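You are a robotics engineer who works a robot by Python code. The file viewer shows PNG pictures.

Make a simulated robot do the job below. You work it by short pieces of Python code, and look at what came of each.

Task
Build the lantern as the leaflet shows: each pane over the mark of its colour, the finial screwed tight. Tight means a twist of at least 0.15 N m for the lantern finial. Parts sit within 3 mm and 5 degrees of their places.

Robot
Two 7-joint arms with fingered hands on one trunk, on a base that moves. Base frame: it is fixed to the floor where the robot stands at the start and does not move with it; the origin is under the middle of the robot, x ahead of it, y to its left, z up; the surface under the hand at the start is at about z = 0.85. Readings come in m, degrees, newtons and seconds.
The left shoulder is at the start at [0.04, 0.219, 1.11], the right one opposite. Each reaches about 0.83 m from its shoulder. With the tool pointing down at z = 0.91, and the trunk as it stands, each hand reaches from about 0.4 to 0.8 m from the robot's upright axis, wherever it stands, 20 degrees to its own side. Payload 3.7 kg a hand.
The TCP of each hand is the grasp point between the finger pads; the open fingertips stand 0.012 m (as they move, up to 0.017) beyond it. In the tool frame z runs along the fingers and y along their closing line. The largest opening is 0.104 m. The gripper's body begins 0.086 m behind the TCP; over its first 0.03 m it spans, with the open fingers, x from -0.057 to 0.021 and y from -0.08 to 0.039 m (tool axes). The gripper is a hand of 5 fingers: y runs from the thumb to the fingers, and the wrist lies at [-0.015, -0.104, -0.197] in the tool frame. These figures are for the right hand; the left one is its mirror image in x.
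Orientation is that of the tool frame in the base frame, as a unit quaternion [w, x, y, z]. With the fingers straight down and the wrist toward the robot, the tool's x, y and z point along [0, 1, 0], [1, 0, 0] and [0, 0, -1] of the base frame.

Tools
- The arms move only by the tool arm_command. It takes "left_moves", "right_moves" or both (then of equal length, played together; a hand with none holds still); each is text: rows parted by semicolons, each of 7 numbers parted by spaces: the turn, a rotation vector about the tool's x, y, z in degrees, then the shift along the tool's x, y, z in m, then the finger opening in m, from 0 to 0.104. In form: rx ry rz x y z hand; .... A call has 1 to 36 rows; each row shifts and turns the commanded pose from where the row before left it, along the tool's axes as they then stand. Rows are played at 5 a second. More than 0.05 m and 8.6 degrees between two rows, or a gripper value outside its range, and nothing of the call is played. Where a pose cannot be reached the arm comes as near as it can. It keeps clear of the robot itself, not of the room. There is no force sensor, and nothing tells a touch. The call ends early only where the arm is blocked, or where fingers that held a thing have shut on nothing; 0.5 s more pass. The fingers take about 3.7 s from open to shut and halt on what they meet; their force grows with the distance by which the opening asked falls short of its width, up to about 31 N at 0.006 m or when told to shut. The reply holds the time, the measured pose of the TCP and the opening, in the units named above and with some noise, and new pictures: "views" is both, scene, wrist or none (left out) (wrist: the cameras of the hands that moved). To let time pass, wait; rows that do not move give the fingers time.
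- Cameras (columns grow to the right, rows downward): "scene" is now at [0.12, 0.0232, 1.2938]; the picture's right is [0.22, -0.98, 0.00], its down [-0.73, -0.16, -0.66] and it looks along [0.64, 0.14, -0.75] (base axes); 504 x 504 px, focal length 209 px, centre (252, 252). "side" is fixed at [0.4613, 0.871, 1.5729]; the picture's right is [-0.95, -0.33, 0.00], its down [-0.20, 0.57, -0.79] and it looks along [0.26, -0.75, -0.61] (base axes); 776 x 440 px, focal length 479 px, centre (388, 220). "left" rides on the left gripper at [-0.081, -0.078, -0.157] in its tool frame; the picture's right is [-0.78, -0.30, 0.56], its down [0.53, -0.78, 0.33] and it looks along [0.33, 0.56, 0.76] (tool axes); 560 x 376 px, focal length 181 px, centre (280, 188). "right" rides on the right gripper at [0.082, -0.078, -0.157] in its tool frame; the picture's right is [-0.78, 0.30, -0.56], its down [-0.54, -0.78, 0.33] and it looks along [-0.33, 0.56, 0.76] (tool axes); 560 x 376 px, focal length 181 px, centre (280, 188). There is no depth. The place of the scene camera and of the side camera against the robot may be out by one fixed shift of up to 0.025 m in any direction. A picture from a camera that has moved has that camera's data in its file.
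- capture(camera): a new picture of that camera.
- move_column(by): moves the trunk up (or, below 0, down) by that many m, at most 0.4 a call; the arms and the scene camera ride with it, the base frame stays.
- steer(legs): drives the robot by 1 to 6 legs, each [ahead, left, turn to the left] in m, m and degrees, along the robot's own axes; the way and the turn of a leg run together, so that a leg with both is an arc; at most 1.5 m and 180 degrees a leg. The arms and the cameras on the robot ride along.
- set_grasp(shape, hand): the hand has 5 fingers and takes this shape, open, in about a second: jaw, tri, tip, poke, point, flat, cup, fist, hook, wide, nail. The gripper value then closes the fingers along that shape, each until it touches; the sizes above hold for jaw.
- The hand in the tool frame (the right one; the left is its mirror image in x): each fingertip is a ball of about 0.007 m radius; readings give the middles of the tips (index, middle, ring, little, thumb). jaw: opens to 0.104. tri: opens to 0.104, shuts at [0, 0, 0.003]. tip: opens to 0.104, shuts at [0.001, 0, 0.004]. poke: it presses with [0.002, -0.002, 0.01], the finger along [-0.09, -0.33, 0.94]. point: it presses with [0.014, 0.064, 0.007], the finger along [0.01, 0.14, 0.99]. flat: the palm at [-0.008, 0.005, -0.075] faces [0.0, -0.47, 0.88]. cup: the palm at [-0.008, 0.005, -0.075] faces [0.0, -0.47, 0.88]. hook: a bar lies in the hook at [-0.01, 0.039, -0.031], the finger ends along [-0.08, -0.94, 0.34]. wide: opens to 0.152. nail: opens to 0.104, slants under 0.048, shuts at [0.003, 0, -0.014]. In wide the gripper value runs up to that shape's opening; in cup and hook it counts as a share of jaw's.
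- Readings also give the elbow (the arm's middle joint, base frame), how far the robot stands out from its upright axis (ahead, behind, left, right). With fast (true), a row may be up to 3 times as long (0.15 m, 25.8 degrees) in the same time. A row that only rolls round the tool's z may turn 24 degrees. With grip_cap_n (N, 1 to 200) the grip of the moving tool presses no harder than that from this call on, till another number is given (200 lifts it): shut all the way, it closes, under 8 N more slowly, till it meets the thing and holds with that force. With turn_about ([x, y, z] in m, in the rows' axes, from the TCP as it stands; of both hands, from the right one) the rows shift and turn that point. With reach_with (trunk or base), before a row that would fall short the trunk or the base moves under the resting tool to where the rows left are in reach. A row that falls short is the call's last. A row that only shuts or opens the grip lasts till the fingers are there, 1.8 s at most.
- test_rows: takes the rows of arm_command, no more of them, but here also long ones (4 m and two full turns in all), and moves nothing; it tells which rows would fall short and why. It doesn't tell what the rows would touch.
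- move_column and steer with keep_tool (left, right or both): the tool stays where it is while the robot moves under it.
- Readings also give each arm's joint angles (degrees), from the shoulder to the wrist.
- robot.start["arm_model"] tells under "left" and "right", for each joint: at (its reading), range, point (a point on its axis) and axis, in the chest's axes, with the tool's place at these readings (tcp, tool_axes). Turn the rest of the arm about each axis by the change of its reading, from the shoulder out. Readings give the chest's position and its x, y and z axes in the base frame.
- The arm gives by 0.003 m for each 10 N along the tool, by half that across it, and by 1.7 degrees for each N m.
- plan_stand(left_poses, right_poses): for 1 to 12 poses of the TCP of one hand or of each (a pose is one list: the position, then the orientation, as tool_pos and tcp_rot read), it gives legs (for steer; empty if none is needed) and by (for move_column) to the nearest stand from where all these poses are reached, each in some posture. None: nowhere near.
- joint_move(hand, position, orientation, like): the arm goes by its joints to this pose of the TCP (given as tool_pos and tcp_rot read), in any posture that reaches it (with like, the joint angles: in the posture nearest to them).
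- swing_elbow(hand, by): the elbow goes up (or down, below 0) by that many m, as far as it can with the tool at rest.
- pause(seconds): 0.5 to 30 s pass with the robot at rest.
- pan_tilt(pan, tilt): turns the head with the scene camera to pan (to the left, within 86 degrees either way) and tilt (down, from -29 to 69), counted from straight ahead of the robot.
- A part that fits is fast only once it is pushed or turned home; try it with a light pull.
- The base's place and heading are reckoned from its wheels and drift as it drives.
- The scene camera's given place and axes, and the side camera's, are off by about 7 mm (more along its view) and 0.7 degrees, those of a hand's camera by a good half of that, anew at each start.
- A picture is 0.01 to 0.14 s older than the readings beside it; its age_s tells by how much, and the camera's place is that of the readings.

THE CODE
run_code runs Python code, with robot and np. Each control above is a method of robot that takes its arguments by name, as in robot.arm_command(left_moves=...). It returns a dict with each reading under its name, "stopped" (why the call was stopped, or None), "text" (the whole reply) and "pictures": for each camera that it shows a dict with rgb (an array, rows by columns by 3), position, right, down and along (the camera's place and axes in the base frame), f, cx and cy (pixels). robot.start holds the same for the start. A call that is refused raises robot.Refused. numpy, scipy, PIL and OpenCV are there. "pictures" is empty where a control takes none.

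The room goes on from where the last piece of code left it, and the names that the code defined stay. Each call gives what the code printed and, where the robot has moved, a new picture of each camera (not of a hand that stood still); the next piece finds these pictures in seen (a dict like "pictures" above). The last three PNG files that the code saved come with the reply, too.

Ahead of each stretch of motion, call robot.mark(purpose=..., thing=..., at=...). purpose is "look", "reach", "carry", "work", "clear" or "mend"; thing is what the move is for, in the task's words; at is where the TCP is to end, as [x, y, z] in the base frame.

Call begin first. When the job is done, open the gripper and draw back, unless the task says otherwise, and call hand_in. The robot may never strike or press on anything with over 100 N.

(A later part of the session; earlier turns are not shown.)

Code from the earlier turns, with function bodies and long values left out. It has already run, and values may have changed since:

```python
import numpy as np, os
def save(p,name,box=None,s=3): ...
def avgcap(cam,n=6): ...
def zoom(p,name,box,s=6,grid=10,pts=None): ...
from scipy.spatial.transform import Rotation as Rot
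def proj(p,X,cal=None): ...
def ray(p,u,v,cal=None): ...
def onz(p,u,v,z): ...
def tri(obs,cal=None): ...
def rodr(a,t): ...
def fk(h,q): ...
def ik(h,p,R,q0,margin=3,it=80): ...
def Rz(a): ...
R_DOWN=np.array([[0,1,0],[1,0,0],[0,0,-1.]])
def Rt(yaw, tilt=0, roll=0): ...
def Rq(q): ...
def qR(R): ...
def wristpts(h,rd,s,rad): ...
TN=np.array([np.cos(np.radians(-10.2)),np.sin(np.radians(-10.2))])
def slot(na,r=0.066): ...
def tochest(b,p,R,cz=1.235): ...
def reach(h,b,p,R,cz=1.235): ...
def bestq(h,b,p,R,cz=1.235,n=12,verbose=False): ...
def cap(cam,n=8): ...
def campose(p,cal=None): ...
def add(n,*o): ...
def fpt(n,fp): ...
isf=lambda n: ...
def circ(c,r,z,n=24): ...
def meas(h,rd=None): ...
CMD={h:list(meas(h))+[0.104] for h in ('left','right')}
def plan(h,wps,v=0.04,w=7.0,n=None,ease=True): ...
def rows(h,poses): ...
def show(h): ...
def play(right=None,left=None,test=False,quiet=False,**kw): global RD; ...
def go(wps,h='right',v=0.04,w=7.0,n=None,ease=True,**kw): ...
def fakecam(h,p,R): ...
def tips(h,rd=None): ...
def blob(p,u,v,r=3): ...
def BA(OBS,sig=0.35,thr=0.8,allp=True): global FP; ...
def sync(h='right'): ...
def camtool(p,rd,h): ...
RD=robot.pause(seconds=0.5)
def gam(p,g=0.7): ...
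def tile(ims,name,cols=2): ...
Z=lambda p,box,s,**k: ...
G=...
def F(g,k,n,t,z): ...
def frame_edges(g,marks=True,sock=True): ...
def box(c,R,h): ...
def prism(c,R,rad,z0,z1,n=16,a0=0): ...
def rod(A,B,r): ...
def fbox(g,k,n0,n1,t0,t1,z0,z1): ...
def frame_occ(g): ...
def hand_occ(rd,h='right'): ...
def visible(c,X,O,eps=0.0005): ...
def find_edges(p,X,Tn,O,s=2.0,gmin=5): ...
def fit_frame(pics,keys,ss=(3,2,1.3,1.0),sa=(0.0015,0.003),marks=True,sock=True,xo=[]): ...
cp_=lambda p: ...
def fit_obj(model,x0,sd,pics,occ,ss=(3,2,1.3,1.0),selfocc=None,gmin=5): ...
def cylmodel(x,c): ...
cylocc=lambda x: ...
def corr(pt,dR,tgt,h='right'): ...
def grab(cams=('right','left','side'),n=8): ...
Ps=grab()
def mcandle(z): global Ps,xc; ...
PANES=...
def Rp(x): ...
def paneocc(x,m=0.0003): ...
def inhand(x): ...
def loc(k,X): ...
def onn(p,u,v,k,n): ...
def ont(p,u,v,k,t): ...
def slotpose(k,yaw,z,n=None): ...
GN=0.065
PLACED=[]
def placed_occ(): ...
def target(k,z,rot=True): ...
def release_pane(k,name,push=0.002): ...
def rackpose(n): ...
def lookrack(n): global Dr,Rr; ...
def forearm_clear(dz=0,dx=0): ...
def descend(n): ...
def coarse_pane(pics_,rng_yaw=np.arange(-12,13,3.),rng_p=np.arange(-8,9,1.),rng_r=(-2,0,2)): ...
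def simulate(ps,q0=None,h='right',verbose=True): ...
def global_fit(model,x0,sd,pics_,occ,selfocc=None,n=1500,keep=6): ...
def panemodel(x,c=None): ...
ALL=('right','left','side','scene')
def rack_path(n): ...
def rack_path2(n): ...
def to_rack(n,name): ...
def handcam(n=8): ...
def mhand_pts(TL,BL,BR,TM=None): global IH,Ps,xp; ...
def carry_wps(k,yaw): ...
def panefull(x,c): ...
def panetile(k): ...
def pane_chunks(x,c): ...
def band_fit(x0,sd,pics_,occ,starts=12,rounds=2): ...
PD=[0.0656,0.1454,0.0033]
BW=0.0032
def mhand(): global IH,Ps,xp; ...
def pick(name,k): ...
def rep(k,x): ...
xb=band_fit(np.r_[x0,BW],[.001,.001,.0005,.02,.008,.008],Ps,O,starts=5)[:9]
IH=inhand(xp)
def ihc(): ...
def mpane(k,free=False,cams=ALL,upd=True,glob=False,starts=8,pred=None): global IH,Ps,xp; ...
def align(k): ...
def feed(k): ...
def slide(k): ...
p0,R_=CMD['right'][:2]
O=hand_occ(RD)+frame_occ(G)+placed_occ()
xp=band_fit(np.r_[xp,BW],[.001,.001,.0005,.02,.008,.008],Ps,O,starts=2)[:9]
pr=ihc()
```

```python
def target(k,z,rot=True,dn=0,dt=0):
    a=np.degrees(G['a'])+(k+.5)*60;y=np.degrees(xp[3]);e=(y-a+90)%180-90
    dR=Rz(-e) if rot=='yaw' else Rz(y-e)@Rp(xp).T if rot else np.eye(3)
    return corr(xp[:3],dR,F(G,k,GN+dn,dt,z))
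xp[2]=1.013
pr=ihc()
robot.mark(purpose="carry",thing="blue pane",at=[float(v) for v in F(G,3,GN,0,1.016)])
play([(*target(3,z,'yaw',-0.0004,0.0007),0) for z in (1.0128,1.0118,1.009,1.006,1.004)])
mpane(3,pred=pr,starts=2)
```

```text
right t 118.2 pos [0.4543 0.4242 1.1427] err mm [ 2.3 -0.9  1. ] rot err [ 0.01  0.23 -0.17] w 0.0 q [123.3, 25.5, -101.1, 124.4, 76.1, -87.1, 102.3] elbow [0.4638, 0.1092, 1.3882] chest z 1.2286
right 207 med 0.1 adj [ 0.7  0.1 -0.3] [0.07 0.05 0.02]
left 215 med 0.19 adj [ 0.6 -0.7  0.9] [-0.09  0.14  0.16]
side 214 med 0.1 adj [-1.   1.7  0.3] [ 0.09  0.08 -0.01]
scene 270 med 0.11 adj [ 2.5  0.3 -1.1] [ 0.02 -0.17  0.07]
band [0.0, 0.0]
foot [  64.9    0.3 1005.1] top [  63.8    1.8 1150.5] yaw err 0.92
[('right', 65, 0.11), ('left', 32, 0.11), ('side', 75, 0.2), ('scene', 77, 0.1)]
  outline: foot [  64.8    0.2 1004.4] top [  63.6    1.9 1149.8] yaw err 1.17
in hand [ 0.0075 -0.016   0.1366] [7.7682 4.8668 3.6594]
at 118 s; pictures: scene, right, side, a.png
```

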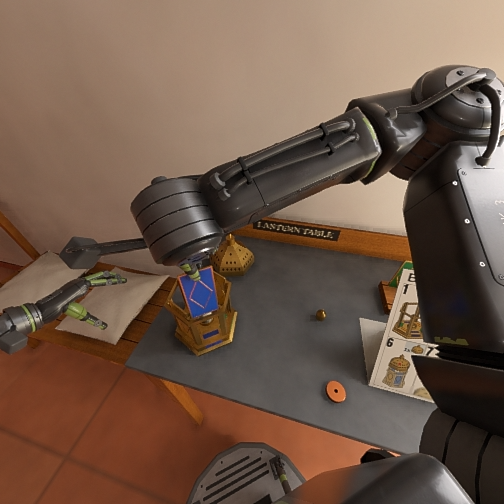

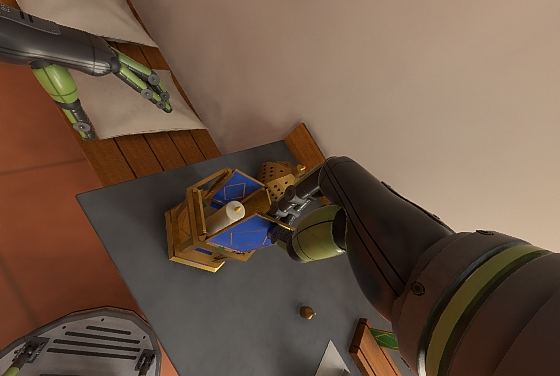

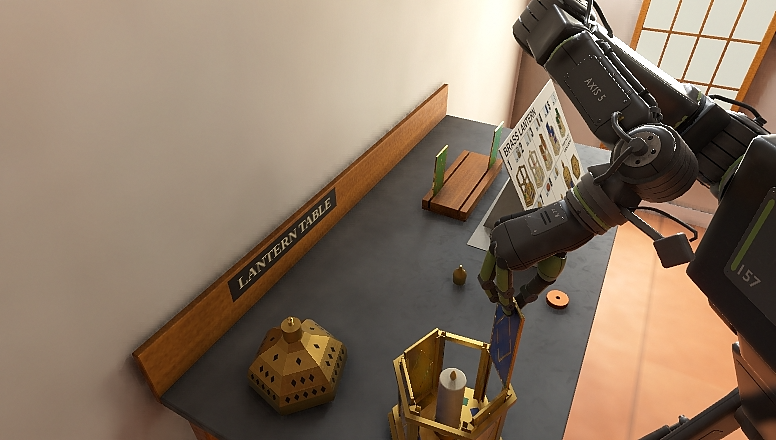

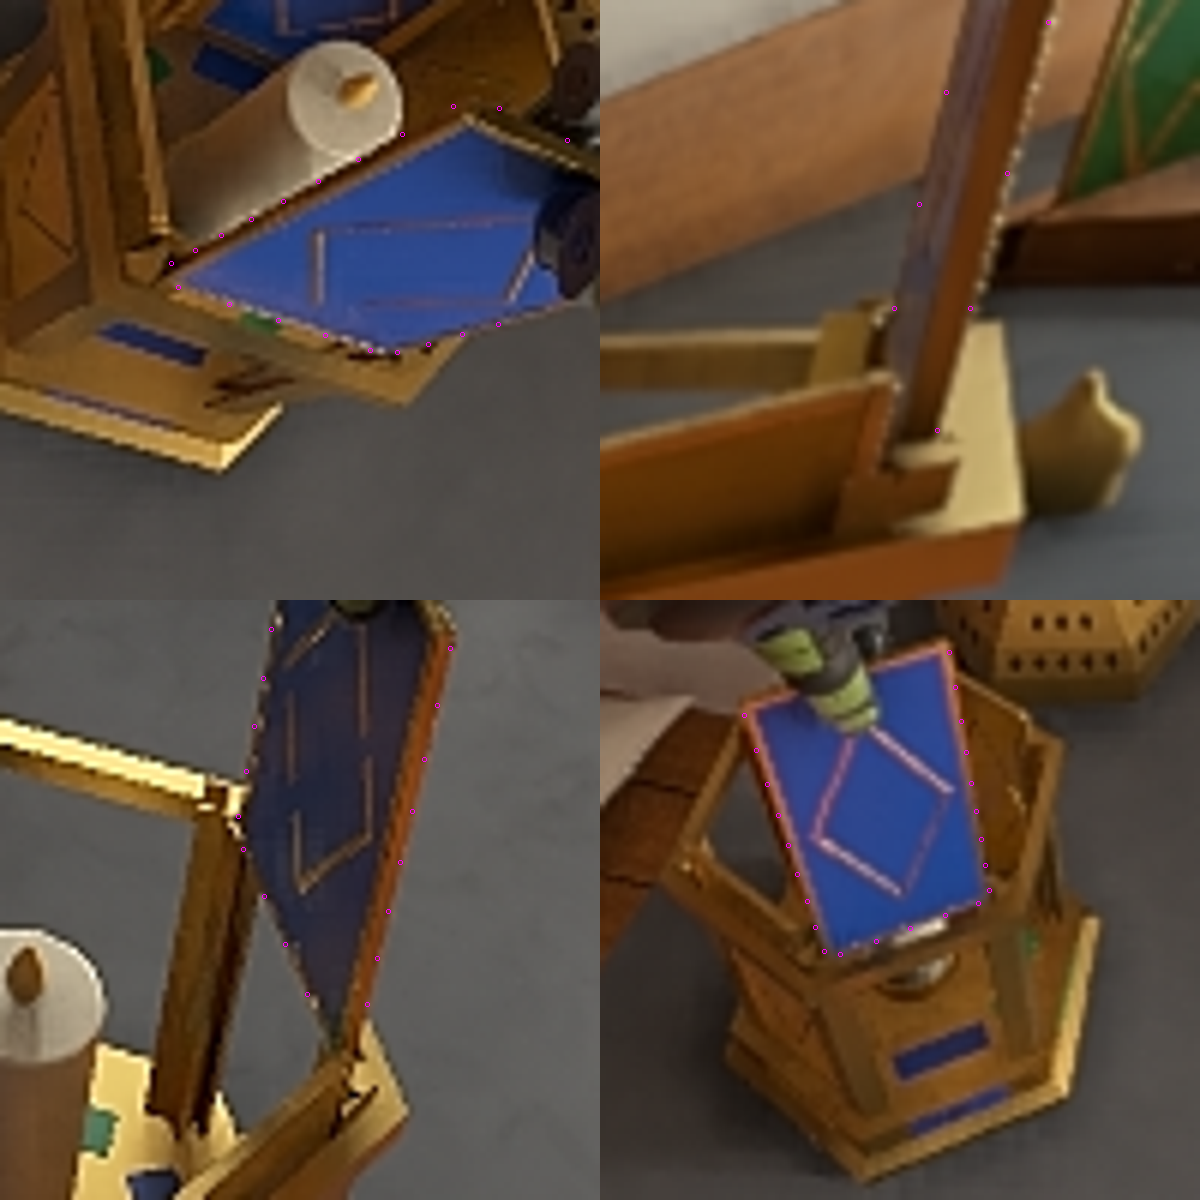

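```python
xp[2]=1.0046
pr=ihc()
go([(*target(3,0.98),0,0,0.008),(*target(3,0.888),0,0,0.014),(*target(3,0.8773),0,0,0.005)])
mpane(3,upd=False,starts=2,pred=(pr[0]-[0,0,.0006],pr[1]))
zoom(Ps[3],'b.png',(150,230,280,370),7,pts=Ps[3]['oe'])
```

```text
right t 121.3 pos [0.4508 0.4263 1.0164] err mm [0.6 0.2 1.9] rot err [ 0.16 -0.06 -0.15] w 0.0 q [109.5, 19.6, -114.3, 127.7, 55.4, -85.4, 117.9] elbow [0.4891, 0.1572, 1.3268] chest z 1.2304
right 129 med 0.17 adj [-2.4  1.3  2.5] [0.32 0.38 0.02]
left 199 med 0.19 adj [ 0.5 -0.6  0.8] [-0.11  0.09  0.12]
side 187 med 0.1 adj [-1.   1.7  0.5] [ 0.09  0.07 -0.03]
scene 34 med 0.15 adj [-0.3  0.8  0.2] [-0.1  -0.08  0.05]
band [0.0, 3.8]
foot [ 62.2  -0.1 878.2] top [  64.4   -0.4 1023.6] yaw err -0.51
[('right', 27, 0.1), ('left', 16, 0.01), ('side', 21, 0.2), ('scene', 0, None)]
  outline: foot [ 62.5  -3.2 877.9] top [  64.4   -1.2 1023.2] yaw err -0.5
in hand [ 0.0063 -0.0129  0.1375] [7.2081 4.3873 3.531 ]
at 121 s; pictures: scene, right, side, a.png, b.png
```

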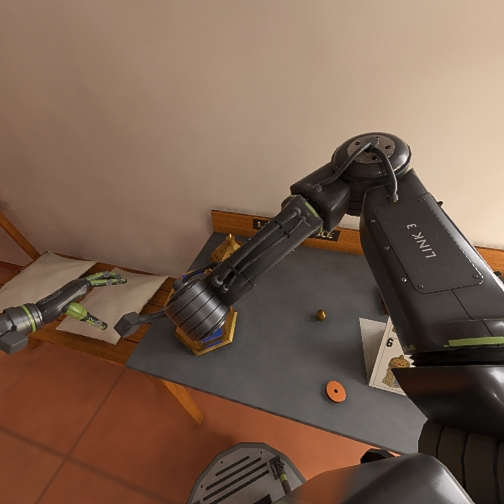

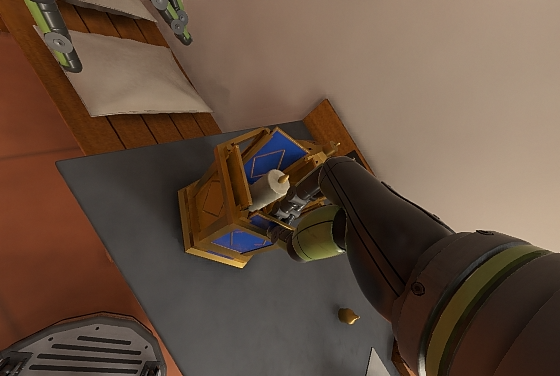

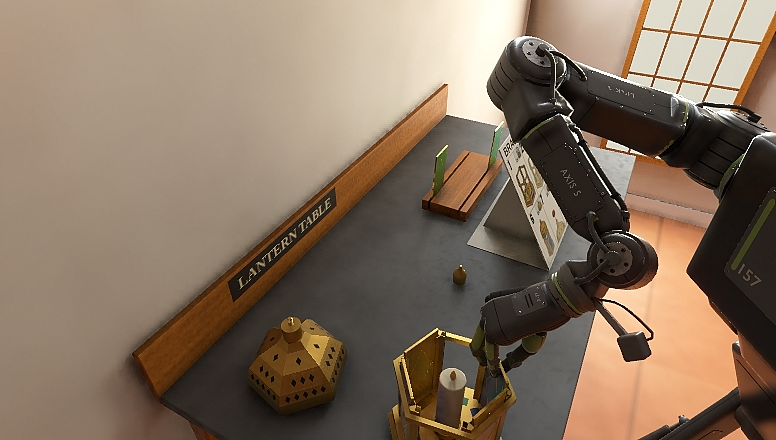

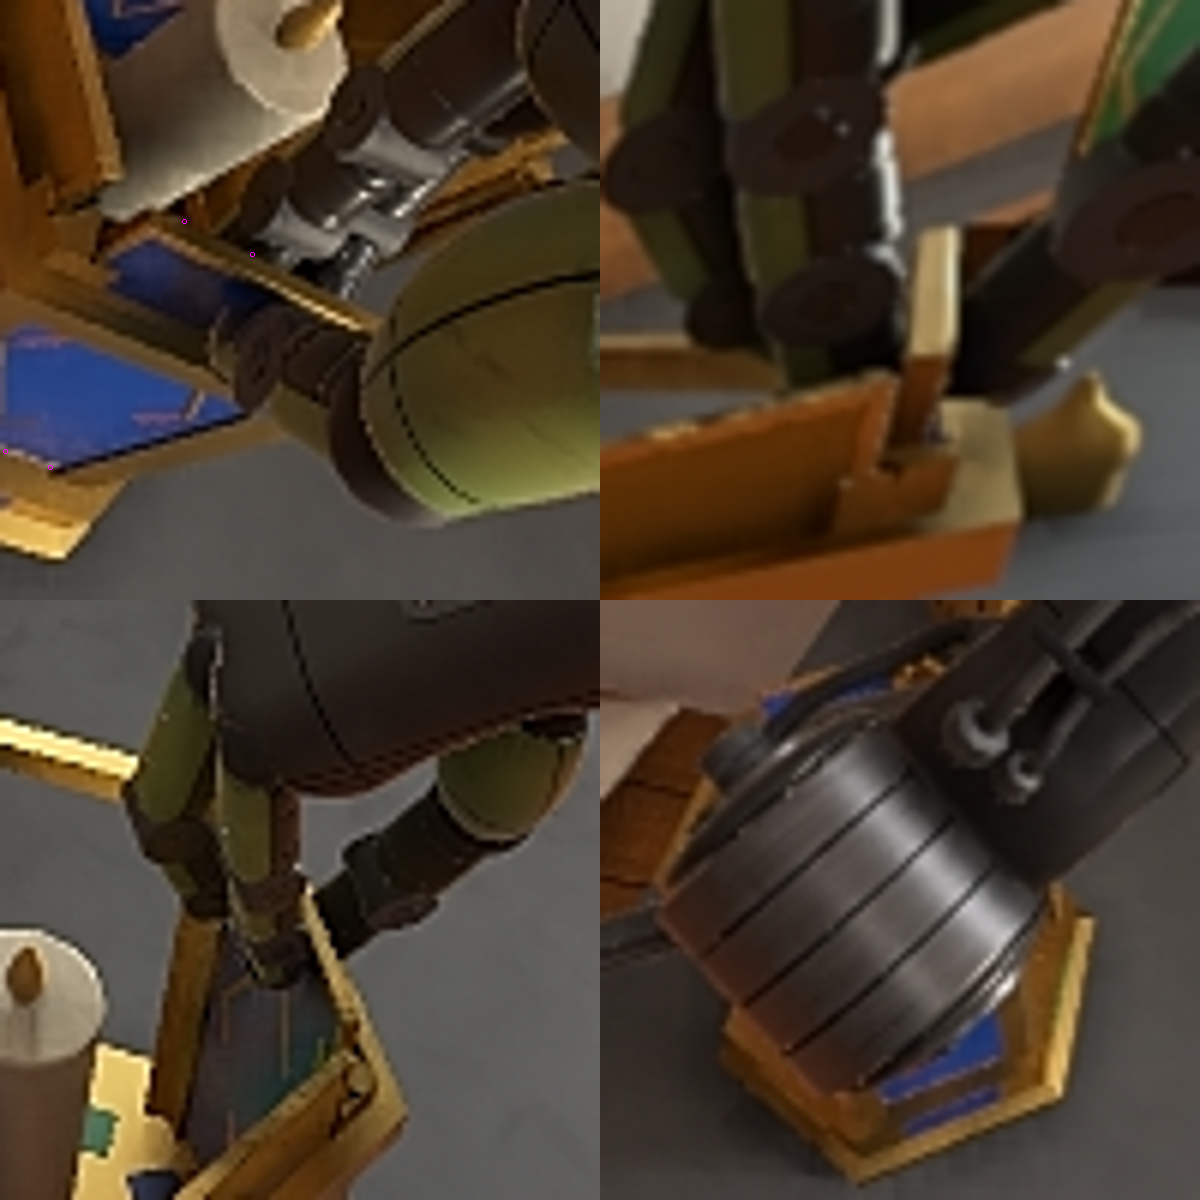

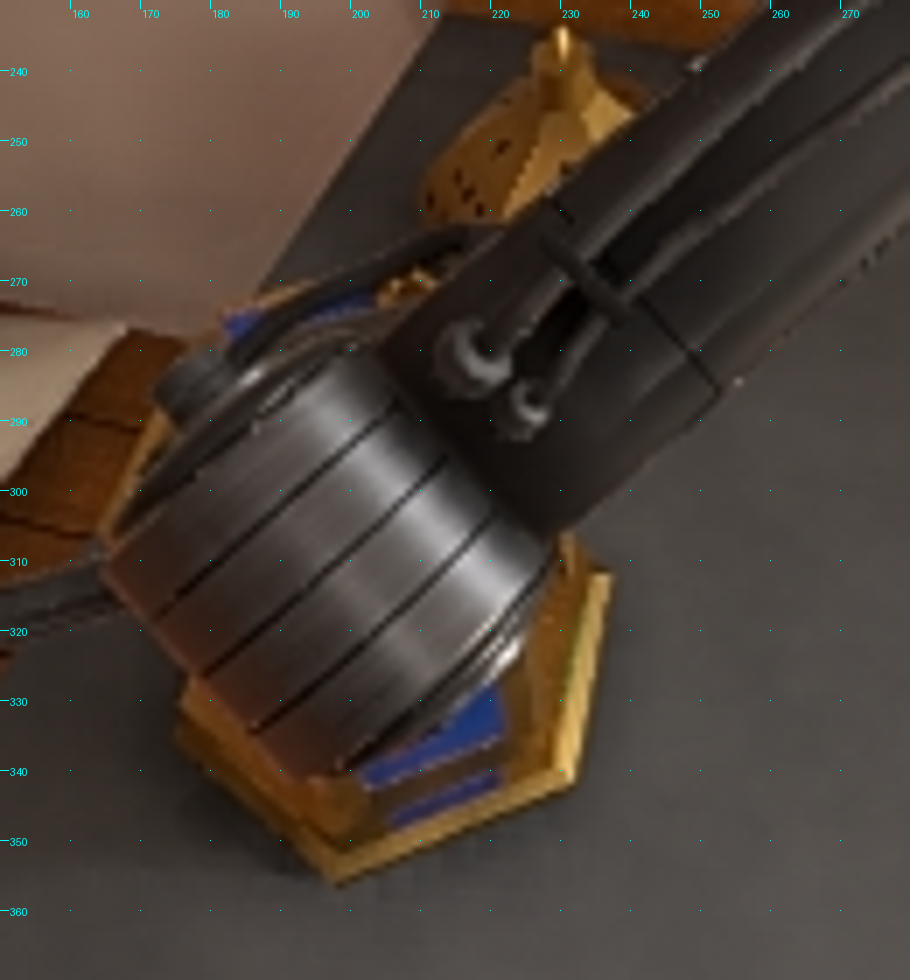

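```python
PANES['g1']=tuple(np.array(PANES['g1'])-0.0015*TN)
release_pane(3,'blue pane',push=0)
sync()
ps=rack_path('g1');simulate(ps+[(*rackpose('g1'),0)],verbose=False)
robot.mark(purpose="reach",thing='green pane',at=[float(v) for v in rackpose('g1')[0]])
play(ps)
print(forearm_clear(),forearm_clear(-0.045,-0.005))
lookrack('g1')
def checktops():
    Pq=grab(('left','side','scene'));fit_frame(Pq,[],xo=placed_occ(),sock=False)
    X=np.array([F(G,k,GN,t,1.0233) for k in PLACED for t in(-.032,-.016,0,.016,.032)])
    tile([Z(Pq[0],(345,70,545,270),3,pts=proj(Pq[0],X),grid=0),Z(Pq[1],(385,305,520,440),4.44,pts=proj(Pq[1],X),grid=0)],'c.png')
checktops()
```

```text
min elbow/forearm distance [0.1927 0.0737] end q [ 131.  109. -123.   90.   64.  -62.   23.] elbow [ 0.273 -0.191  1.166]
right t 128.0 pos [ 0.6733 -0.1633  1.0376] err mm [-1.6 -3.1 -3.9] rot err [ 0.1   0.24 -0.13] w 0.0331 q [130.5, 106.9, -116.1, 89.7, 65.6, -68.2, 22.0] elbow [0.2797, -0.1937, 1.1757] chest z 1.2313
0.10474019380590416 0.06750603808433506
(array([ 0.0823, -0.0781, -0.1575]), array([-38.5648,  38.6131, 143.6738]))
left 221 med 0.11 adj [-0.5 -0.7  0.6] [-0.07  0.06  0.25]
side 207 med 0.1 adj [-1.   1.9  0.4] [ 0.11  0.08 -0.01]
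scene 259 med 0.18 adj [ 2. -1. -1.] [-0.08 -0.13 -0.01]
at 128 s; pictures: scene, right, side, a.png, b.png, c.png
```

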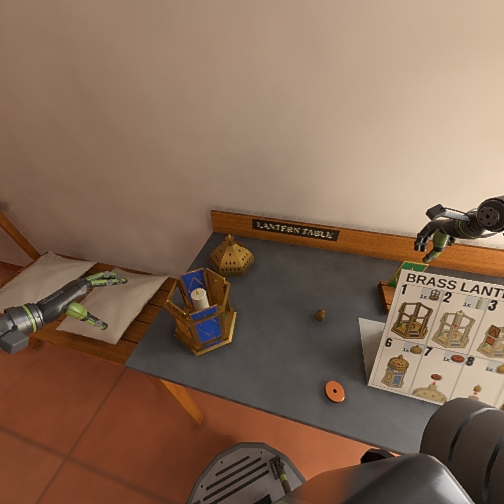

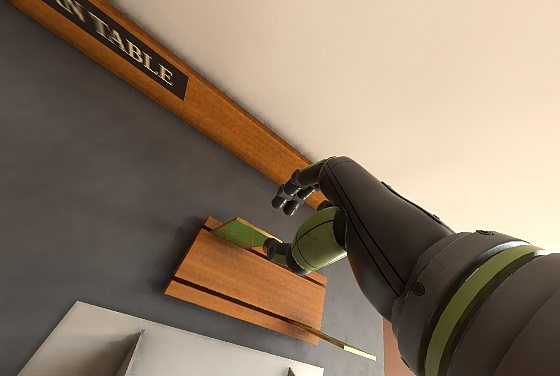

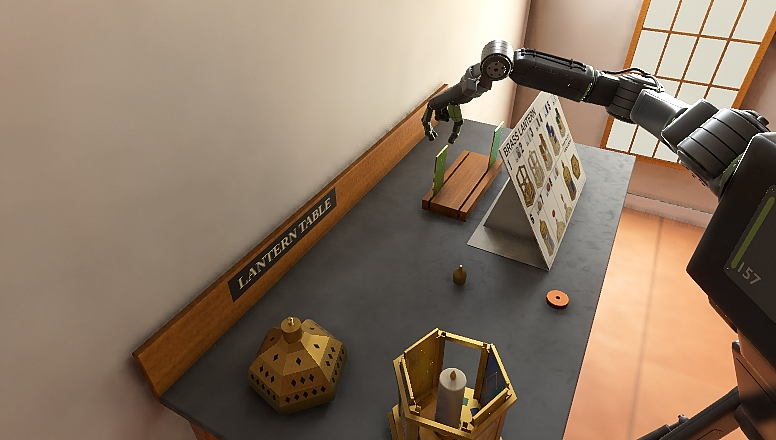

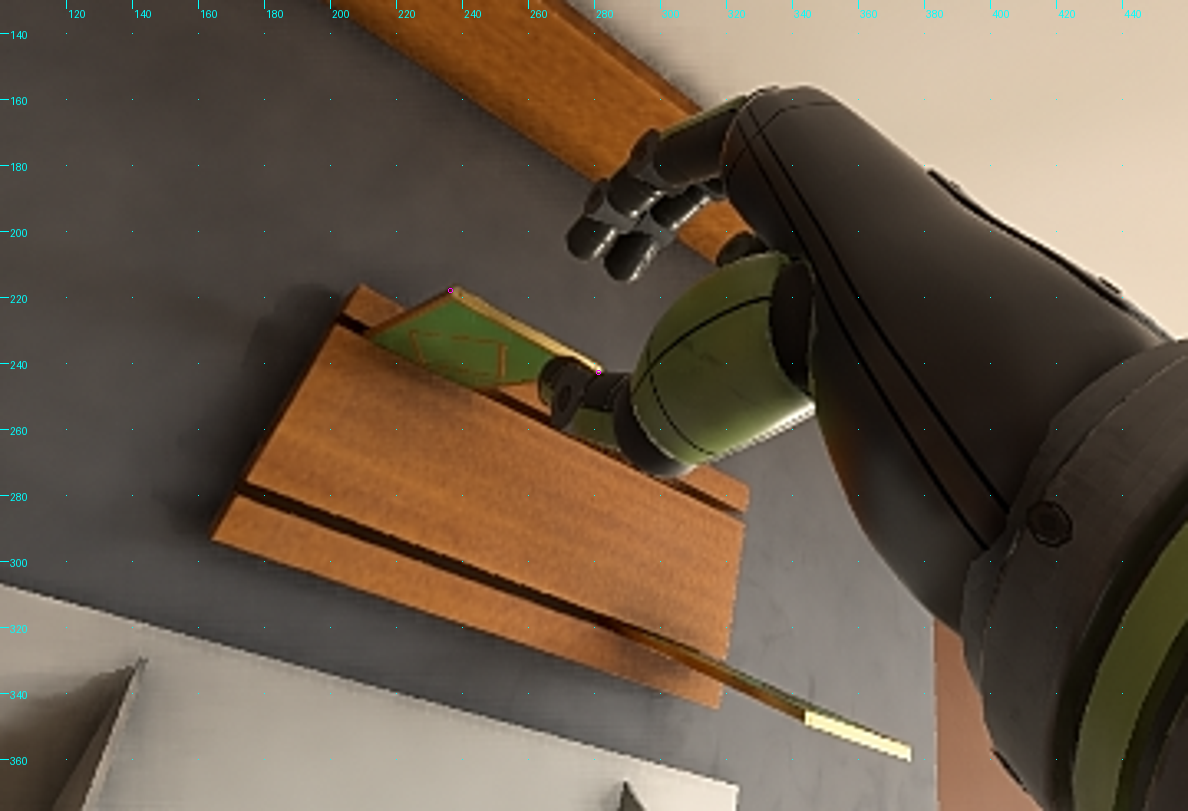

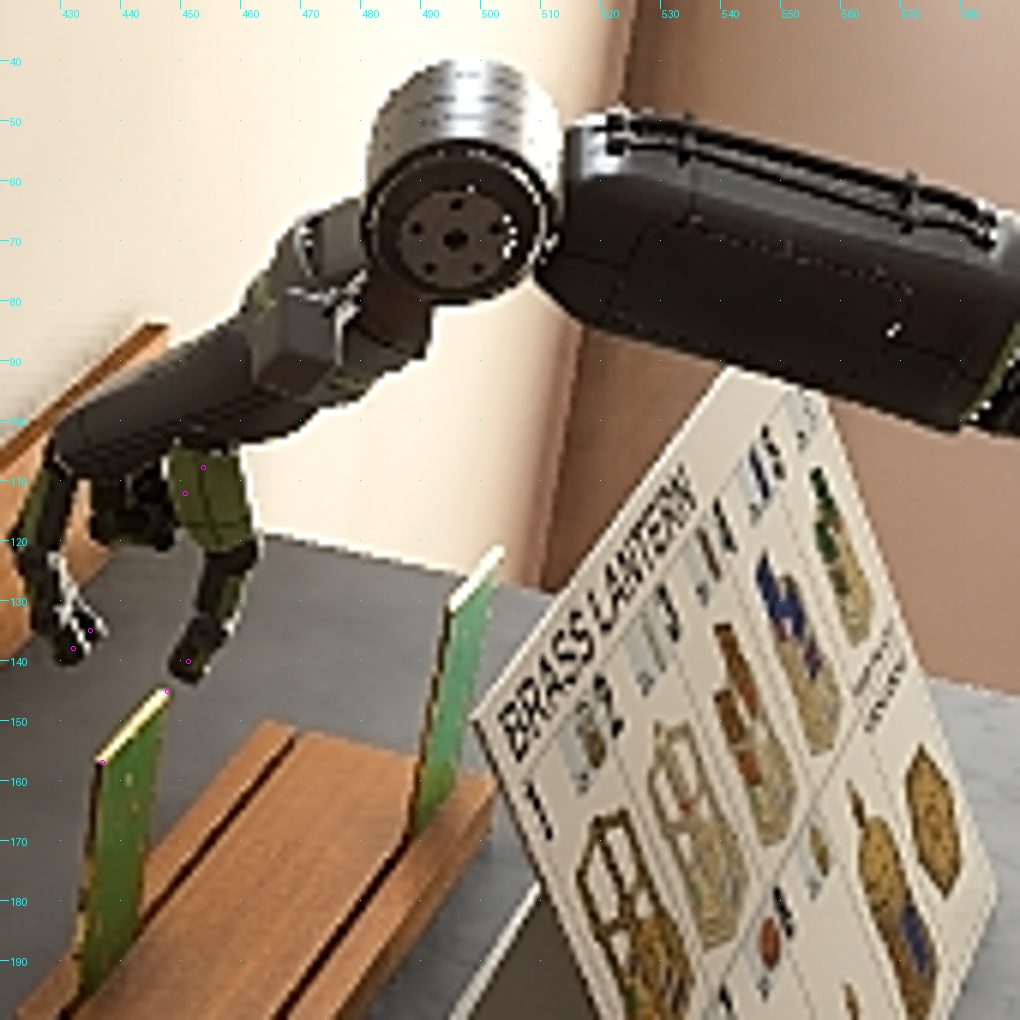

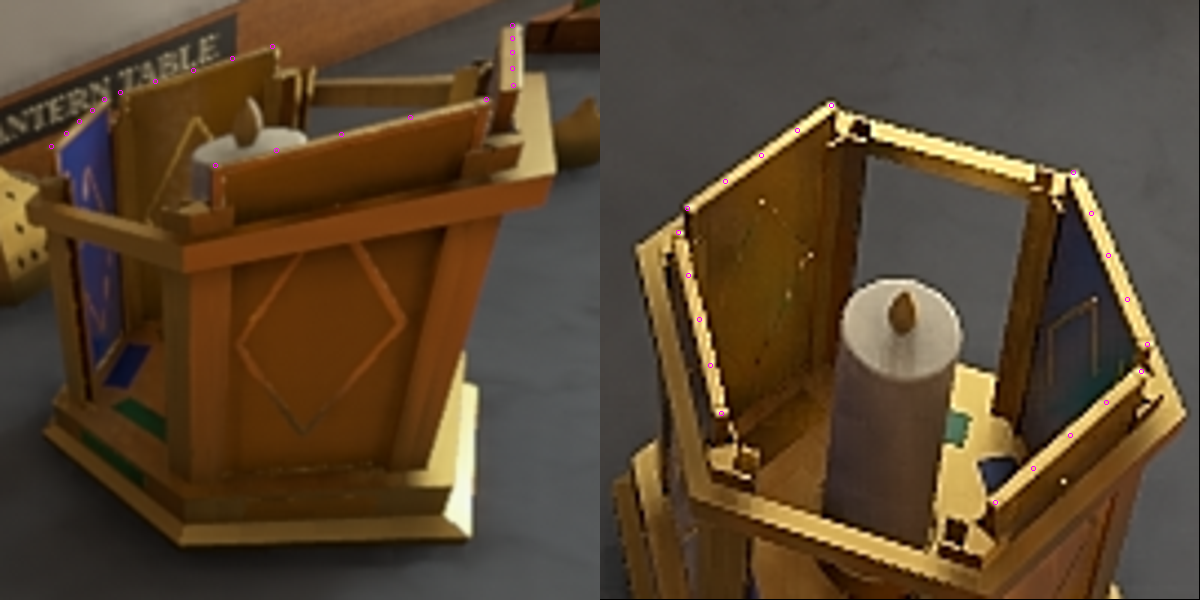

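```python
descend('g1');print(forearm_clear())
assert np.abs(meas('right')[0]-rackpose('g1')[0]).max()<0.003
pick('green pane',4)
sync();wps=carry_wps(4,90)
simulate(plan('right',wps),verbose=False)
go(wps+[(*slotpose(4,90,0.876),0)],test=True)
```

```text
right t 129.4 pos [ 0.6705 -0.1597  0.9974] err mm [1.6 0.5 0.9] rot err [ 0.1   0.24 -0.13] w 0.0311 q [130.4, 108.9, -122.4, 90.8, 63.7, -62.2, 24.1] elbow [0.2722, -0.1917, 1.1658] chest z 1.2311
0.07434595857472925
right t 131.5 pos [ 0.6705 -0.1598  0.9972] err mm [1.6 0.4 0.7] rot err [ 0.18  0.15 -0.13] w 0.0021 q [130.4, 109.0, -122.4, 90.8, 63.6, -62.2, 24.2] elbow [0.2755, -0.1918, 1.1651] chest z 1.2311
[[0.0093, 0.0039, 0.0039], [-0.0092, 0.0051, 0.0032], [-0.0249, -0.0068, -0.0595], [-0.0359, -0.0081, -0.0663], [0.0002, -0.0096, 0.0018]]
right t 133.8 pos [ 0.6762 -0.1607  1.171 ] err mm [ 2.2  0.4 -0.5] rot err [ 0.26  0.22 -0.13] w 0.0 q [135.2, 97.1, -100.8, 83.6, 67.7, -88.0, 17.2] elbow [0.3224, -0.1829, 1.214] chest z 1.2308
[[0.0093, 0.0039, 0.0039], [-0.0095, 0.0044, 0.0041], [-0.025, -0.0054, -0.0654], [-0.0371, -0.0061, -0.0714], [0.0001, -0.01, 0.0027]]
scores [np.float64(-54.1), np.float64(-54.1), np.float64(-54.1), np.float64(-54.1)]
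band [0.0, 0.0, 0.0, 0.0, 0.0, 0.0, 0.0, 0.0, 2.6, 2.6, 2.6, 67.6, 74.5, 74.5, 74.5, 74.9]
foot [ 0.67   -0.1578  1.0316] in hand [ 0.0012 -0.006   0.1394] [4.8857 1.0945 0.1735]
min elbow/forearm distance [0.1927 0.1765] end q [ 119.   48. -101.  109.  109.  -56.    4.] elbow [ 0.472 -0.006  1.336]
23 every row is in reach
right fingertips at the last pose, as now bent (base frame): [[0.498, 0.4, 1.014], [0.516, 0.399, 1.014], [0.531, 0.385, 1.083], [0.543, 0.383, 1.089], [0.506, 0.385, 1.015]]
at 134 s; pictures: scene, right, side, a.png
```

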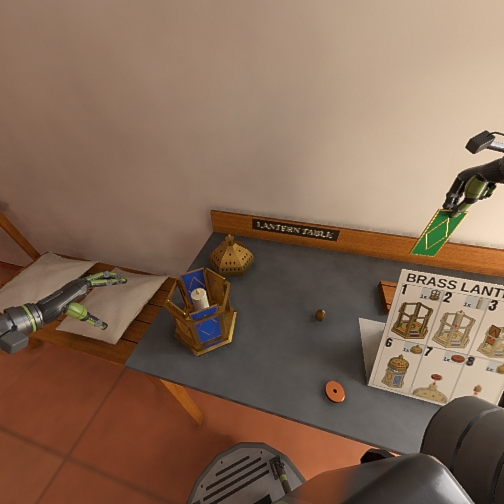

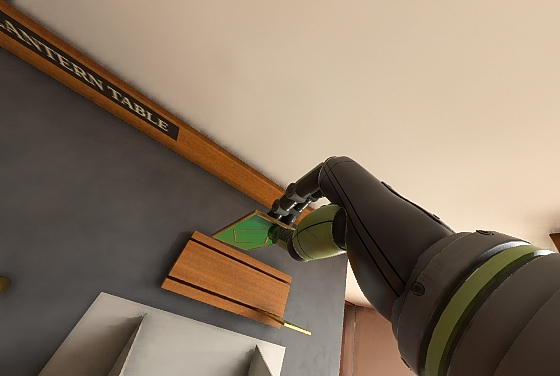

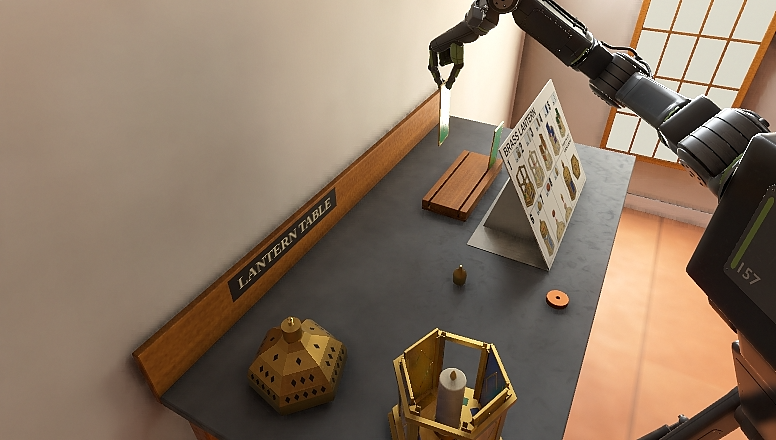

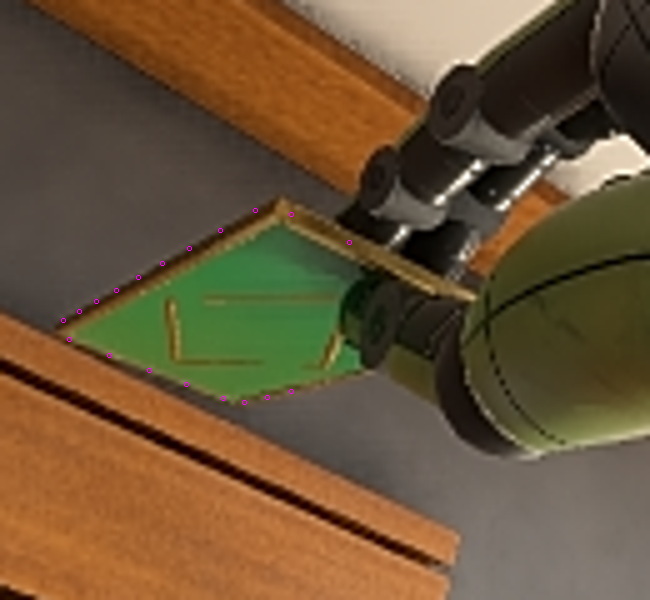

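```python
go(wps)
print(RD['right_fingertips'])
IH=(IH[0]+[0.001,0,-0.0015],IH[1])
mpane(4,glob=True)
```

```text
right t 138.5 pos [0.5072 0.3935 1.1694] err mm [ 2.5 -0.2  1.9] rot err [ 0.4   0.12 -0.08] w 0.0009 q [119.1, 48.8, -100.9, 109.4, 109.9, -55.9, 2.9] elbow [0.4677, -0.0053, 1.3346] chest z 1.2308
[[0.0093, 0.0039, 0.0039], [-0.0095, 0.0044, 0.0041], [-0.0249, -0.0038, -0.0646], [-0.0371, -0.0061, -0.0714], [0.0005, -0.0099, 0.0025]]
right 221 med 0.18 adj [ 0.4  1.3 -1. ] [ 0.11 -0.09  0.02]
left 221 med 0.19 adj [-0.9 -1.6  0.9] [-0.12  0.04  0.17]
side 203 med 0.1 adj [-1.   1.7  0.4] [0.1  0.08 0.  ]
scene 253 med 0.2 adj [ 1.4 -0.8 -0.4] [-0.07 -0.14 -0.11]
scores [np.float64(-230.8), np.float64(-228.9), np.float64(-228.4)]
band [0.0, 0.0, 0.0, 0.0, 0.0, 0.0, 0.0, 0.0]
foot [  69.3   -1.3 1031.6] top [  64.3    1.2 1176.9] yaw err -0.98
[('right', 68, 0.21), ('left', 46, 0.1), ('side', 82, 0.2), ('scene', 74, 0.29)]
  outline: foot [  69.4   -1.4 1031.5] top [  63.3    1.5 1176.7] yaw err -0.62
in hand [ 0.0027 -0.0112  0.1376] [3.9921 3.4814 0.9607]
at 139 s; pictures: scene, right, side, a.png
```

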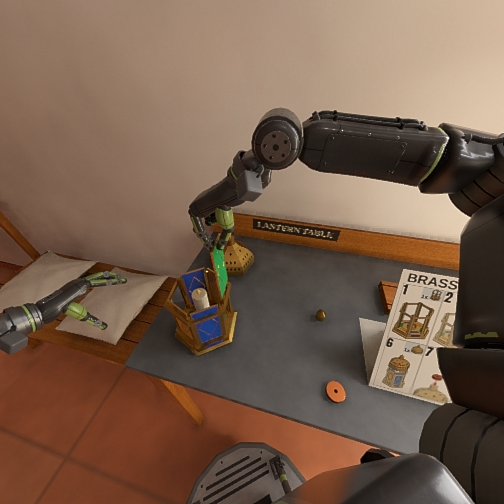

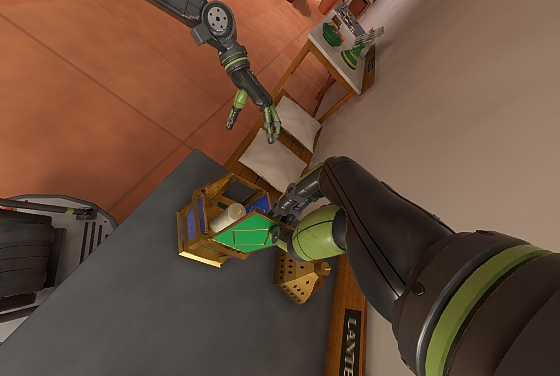

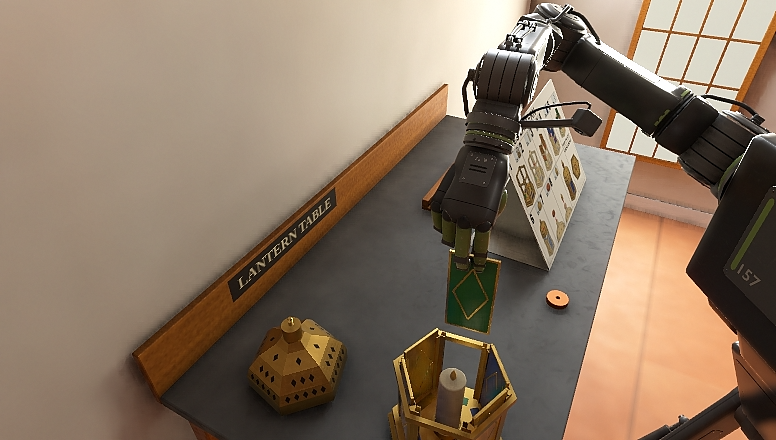

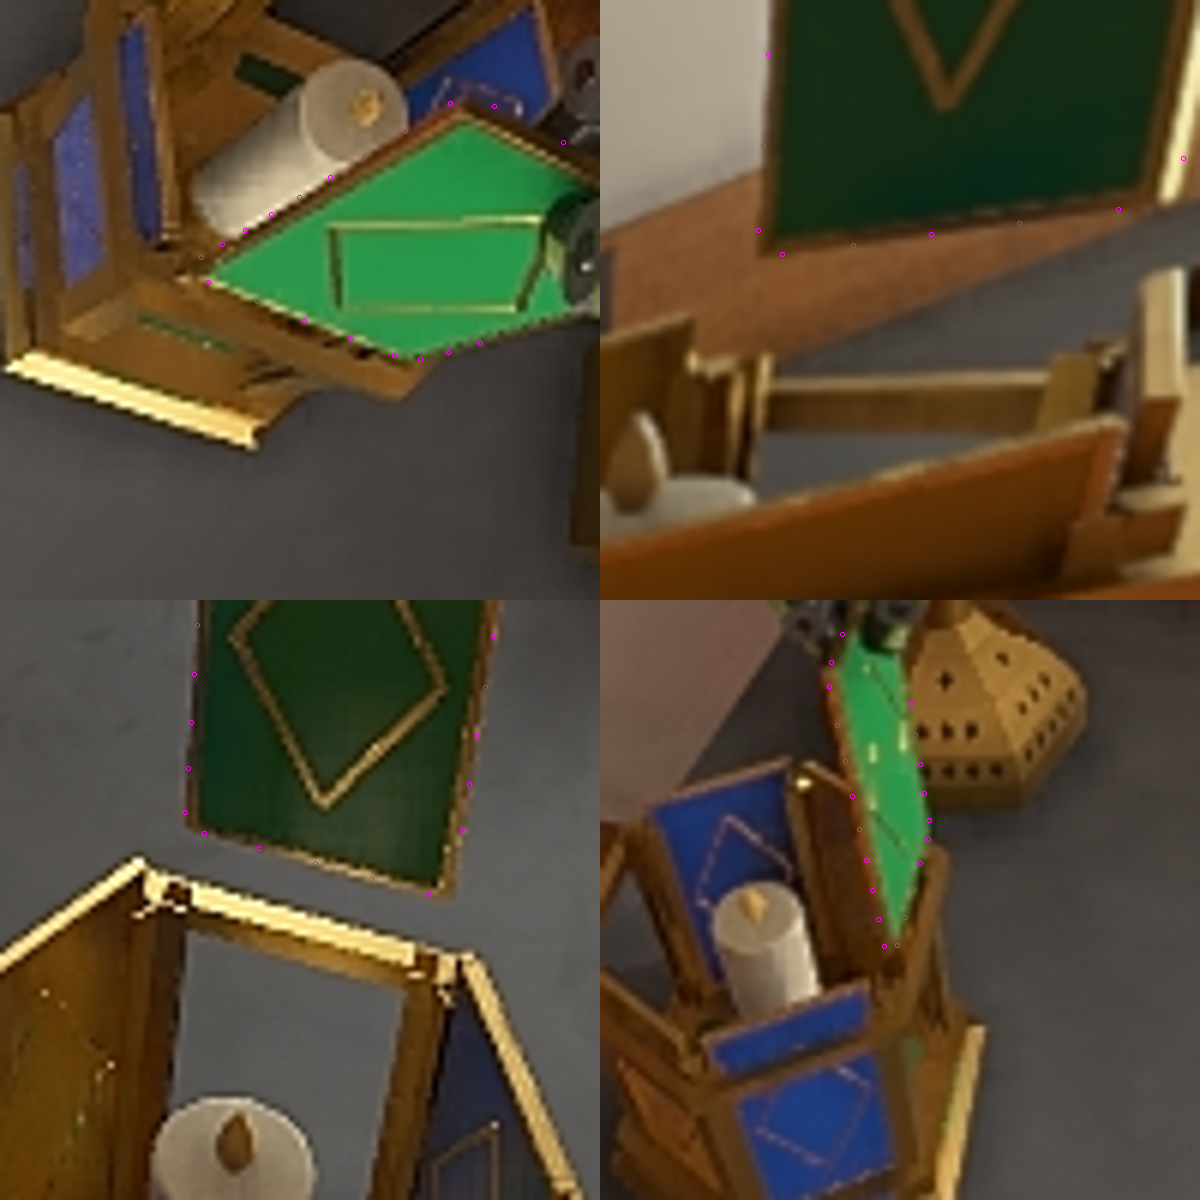

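```python
def align(k):
    sync();pr=ihc()
    go([(*target(k,1.024),0,0.004),(*target(k,1.0125),0)],v=0.006,w=2)
    mpane(k,pred=pr,starts=3)
align(4)
```

```text
right t 139.9 pos [0.5045 0.3937 1.15  ] err mm [-1.6  0.6 -0.5] rot err [ 0.11  0.33 -0.04] w 0.0009 q [116.7, 50.7, -101.4, 112.4, 106.7, -52.2, 2.4] elbow [0.4695, -0.0145, 1.323] chest z 1.2308
right 208 med 0.21 adj [-1.3  0.   2.3] [-0.05 -0.11 -0.31]
left 220 med 0.2 adj [-1.  -1.5  0.8] [-0.12  0.03  0.16]
side 183 med 0.1 adj [-1.   1.8  0.3] [ 0.1   0.08 -0.01]
scene 255 med 0.2 adj [ 1.  -0.9  0.2] [-0.09 -0.12 -0.16]
band [0.0, 0.0, 0.0]
foot [  65.6   -1.5 1012.6] top [  64.9   -0.8 1158. ] yaw err -0.02
[('right', 66, 0.22), ('left', 52, 0.11), ('side', 80, 0.3), ('scene', 80, 0.11)]
  outline: foot [  66.4   -1.1 1012.4] top [  63.8   -1.2 1157.7] yaw err 0.43
in hand [ 0.0021 -0.0115  0.137 ] [3.9425 3.4639 1.0569]
at 140 s; pictures: scene, right, side, a.png
```

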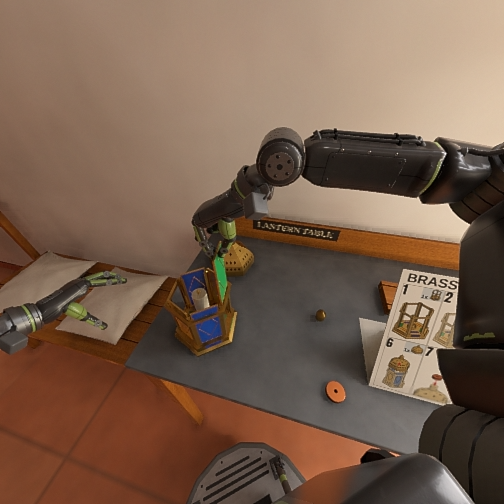

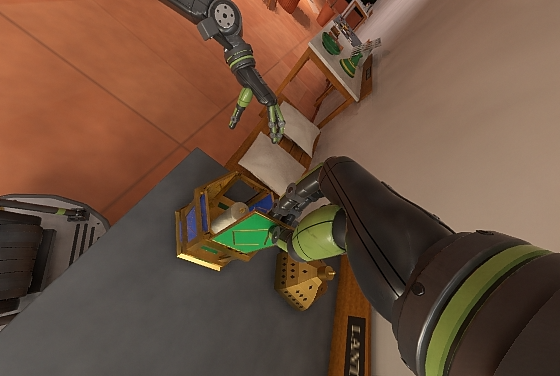

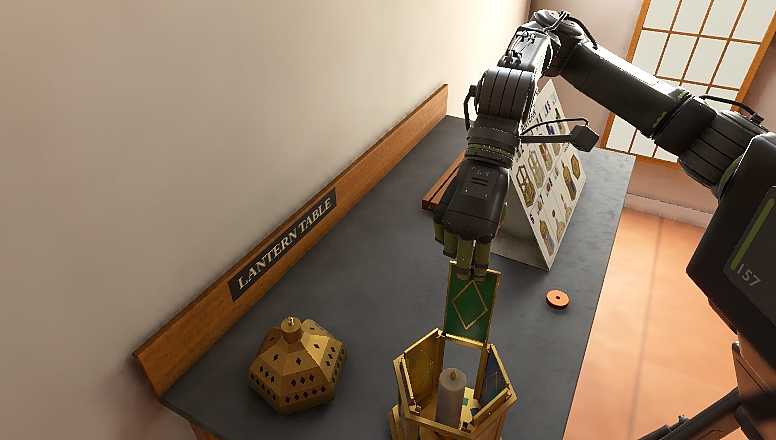

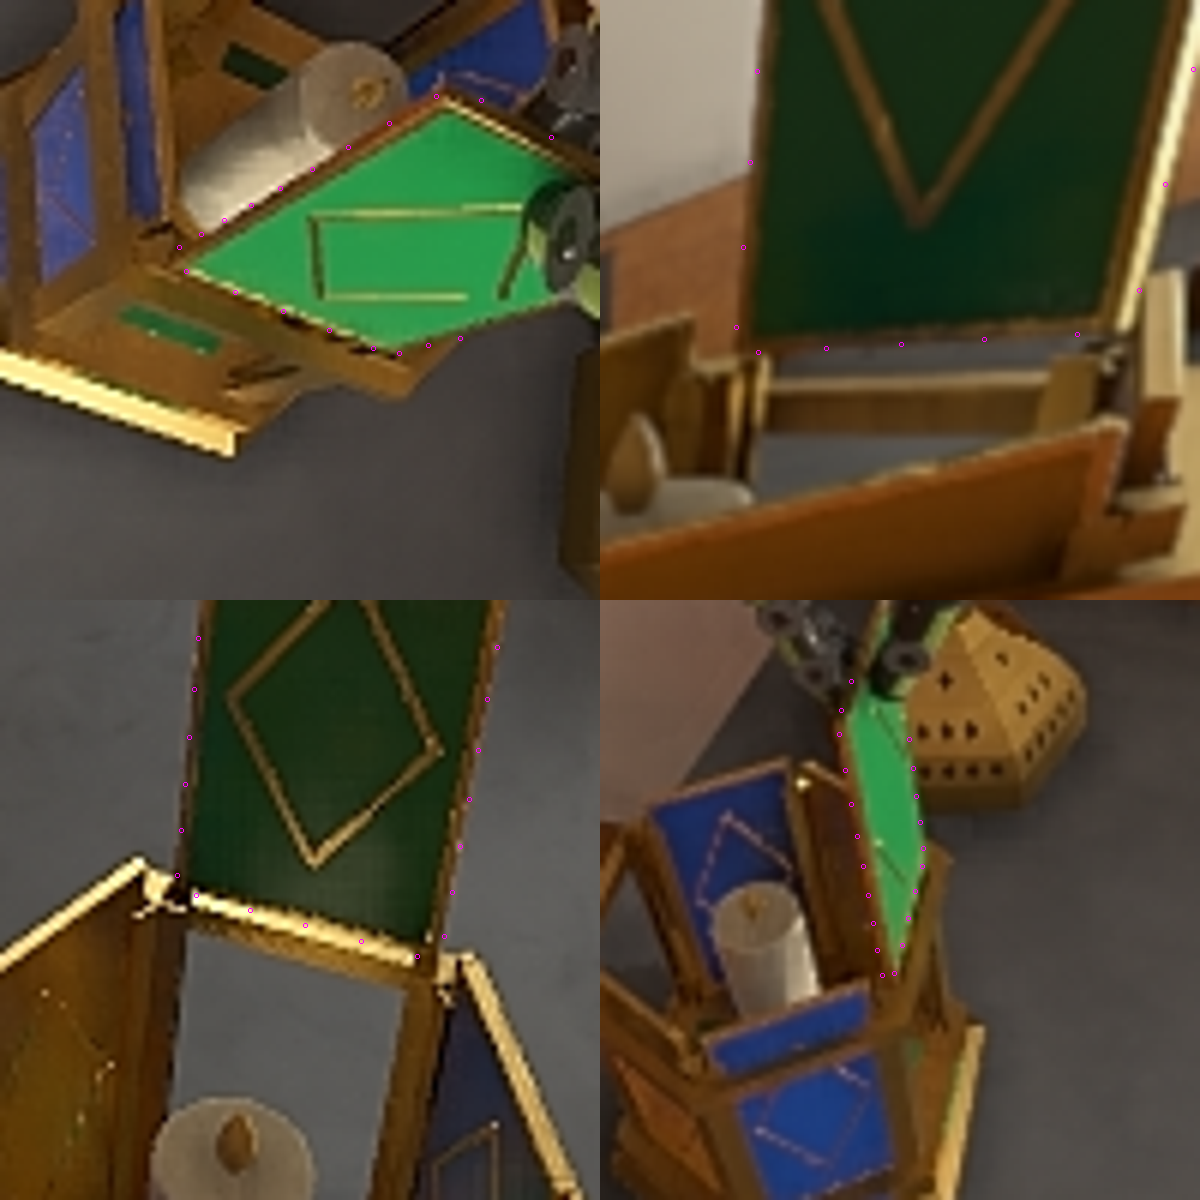

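```python
def feed(k,dn=0,dt=0):
    pr=ihc();z0=xp[2]
    play([(*target(k,z,'yaw',dn,dt),0) for z in (z0-.0002,z0-.0008,1.009,1.006,1.004)])
    mpane(k,starts=3,pred=pr)
    f=loc(k,xp[:3]);ok=f[2]<1.0058 and abs(f[0]-GN)<0.002 and abs(f[1])<0.0014 and np.degrees(abs(xp[4:6])).max()<1.2
    print('entered',ok);return ok
def slide(k):
    pr=ihc()
    go([(*target(k,0.98),0,0,0.009),(*target(k,0.888),0,0,0.014),(*target(k,0.877),0,0,0.005)])
    mpane(k,upd=False,starts=2,pred=(pr[0]-[0,0,.001],pr[1]))
    zoom(Ps[1],'b.png',(340,40,560,270),4,pts=Ps[1]['oe'])
if feed(4,-0.0004,0): slide(4)
```

```text
right t 141.2 pos [0.5065 0.3924 1.1433] err mm [-1.1 -1.6  1.4] rot err [ 0.11  0.22 -0.06] w 0.0009 q [115.8, 50.7, -101.7, 112.6, 105.7, -51.4, 2.5] elbow [0.472, -0.0157, 1.318] chest z 1.2308
right 204 med 0.12 adj [-0.4 -0.7 -0.9] [-0.01  0.   -0.03]
left 199 med 0.19 adj [-1.  -1.4  0.9] [-0.1   0.05  0.15]
side 175 med 0.11 adj [-1.1  1.9  0.3] [0.11 0.09 0.  ]
scene 258 med 0.19 adj [ 0.8 -1.1  0.3] [-0.12 -0.09 -0.13]
band [0.0, 0.0, 0.0]
foot [  64.8   -0.4 1004.3] top [  64.4    0.3 1149.7] yaw err 0.36
[('right', 63, 0.1), ('left', 51, 0.1), ('side', 79, 0.11), ('scene', 69, 0.29)]
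  outline: foot [  64.9   -0.5 1004. ] top [  64.1    0.1 1149.4] yaw err 0.95
in hand [ 0.0035 -0.0097  0.1386] [4.3223 3.3362 1.1784]
entered True
right t 144.4 pos [0.5054 0.3933 1.0175] err mm [-2.  -0.1  2.8] rot err [-0.06  0.06 -0.06] w 0.0011 q [104.1, 50.7, -111.8, 116.5, 85.4, -36.5, 9.8] elbow [0.4813, -0.0068, 1.2786] chest z 1.2319
right 147 med 0.18 adj [-0.3  1.4 -1.5] [0.22 0.05 0.04]
left 191 med 0.19 adj [-0.8 -1.4  0.9] [-0.1   0.01  0.12]
side 154 med 0.1 adj [-0.1  1.7  0.6] [ 0.08 -0.   -0.02]
scene 230 med 0.19 adj [ 1.8 -0.4  0.8] [-0.08 -0.2  -0.08]
band [0.0, 0.0]
foot [ 64.8  -0.  877.9] top [  64.9    0.1 1023.3] yaw err -0.42
[('right', 26, 0.09), ('left', 8, 0.13), ('side', 11, 0.11), ('scene', 27, 0.11)]
  outline: foot [ 65.1  -0.1 877.6] top [  65.     0.3 1023. ] yaw err -0.45
in hand [ 0.003  -0.0106  0.1391] [3.9044 3.1467 1.3425]
at 144 s; pictures: scene, right, side, a.png, b.png
```

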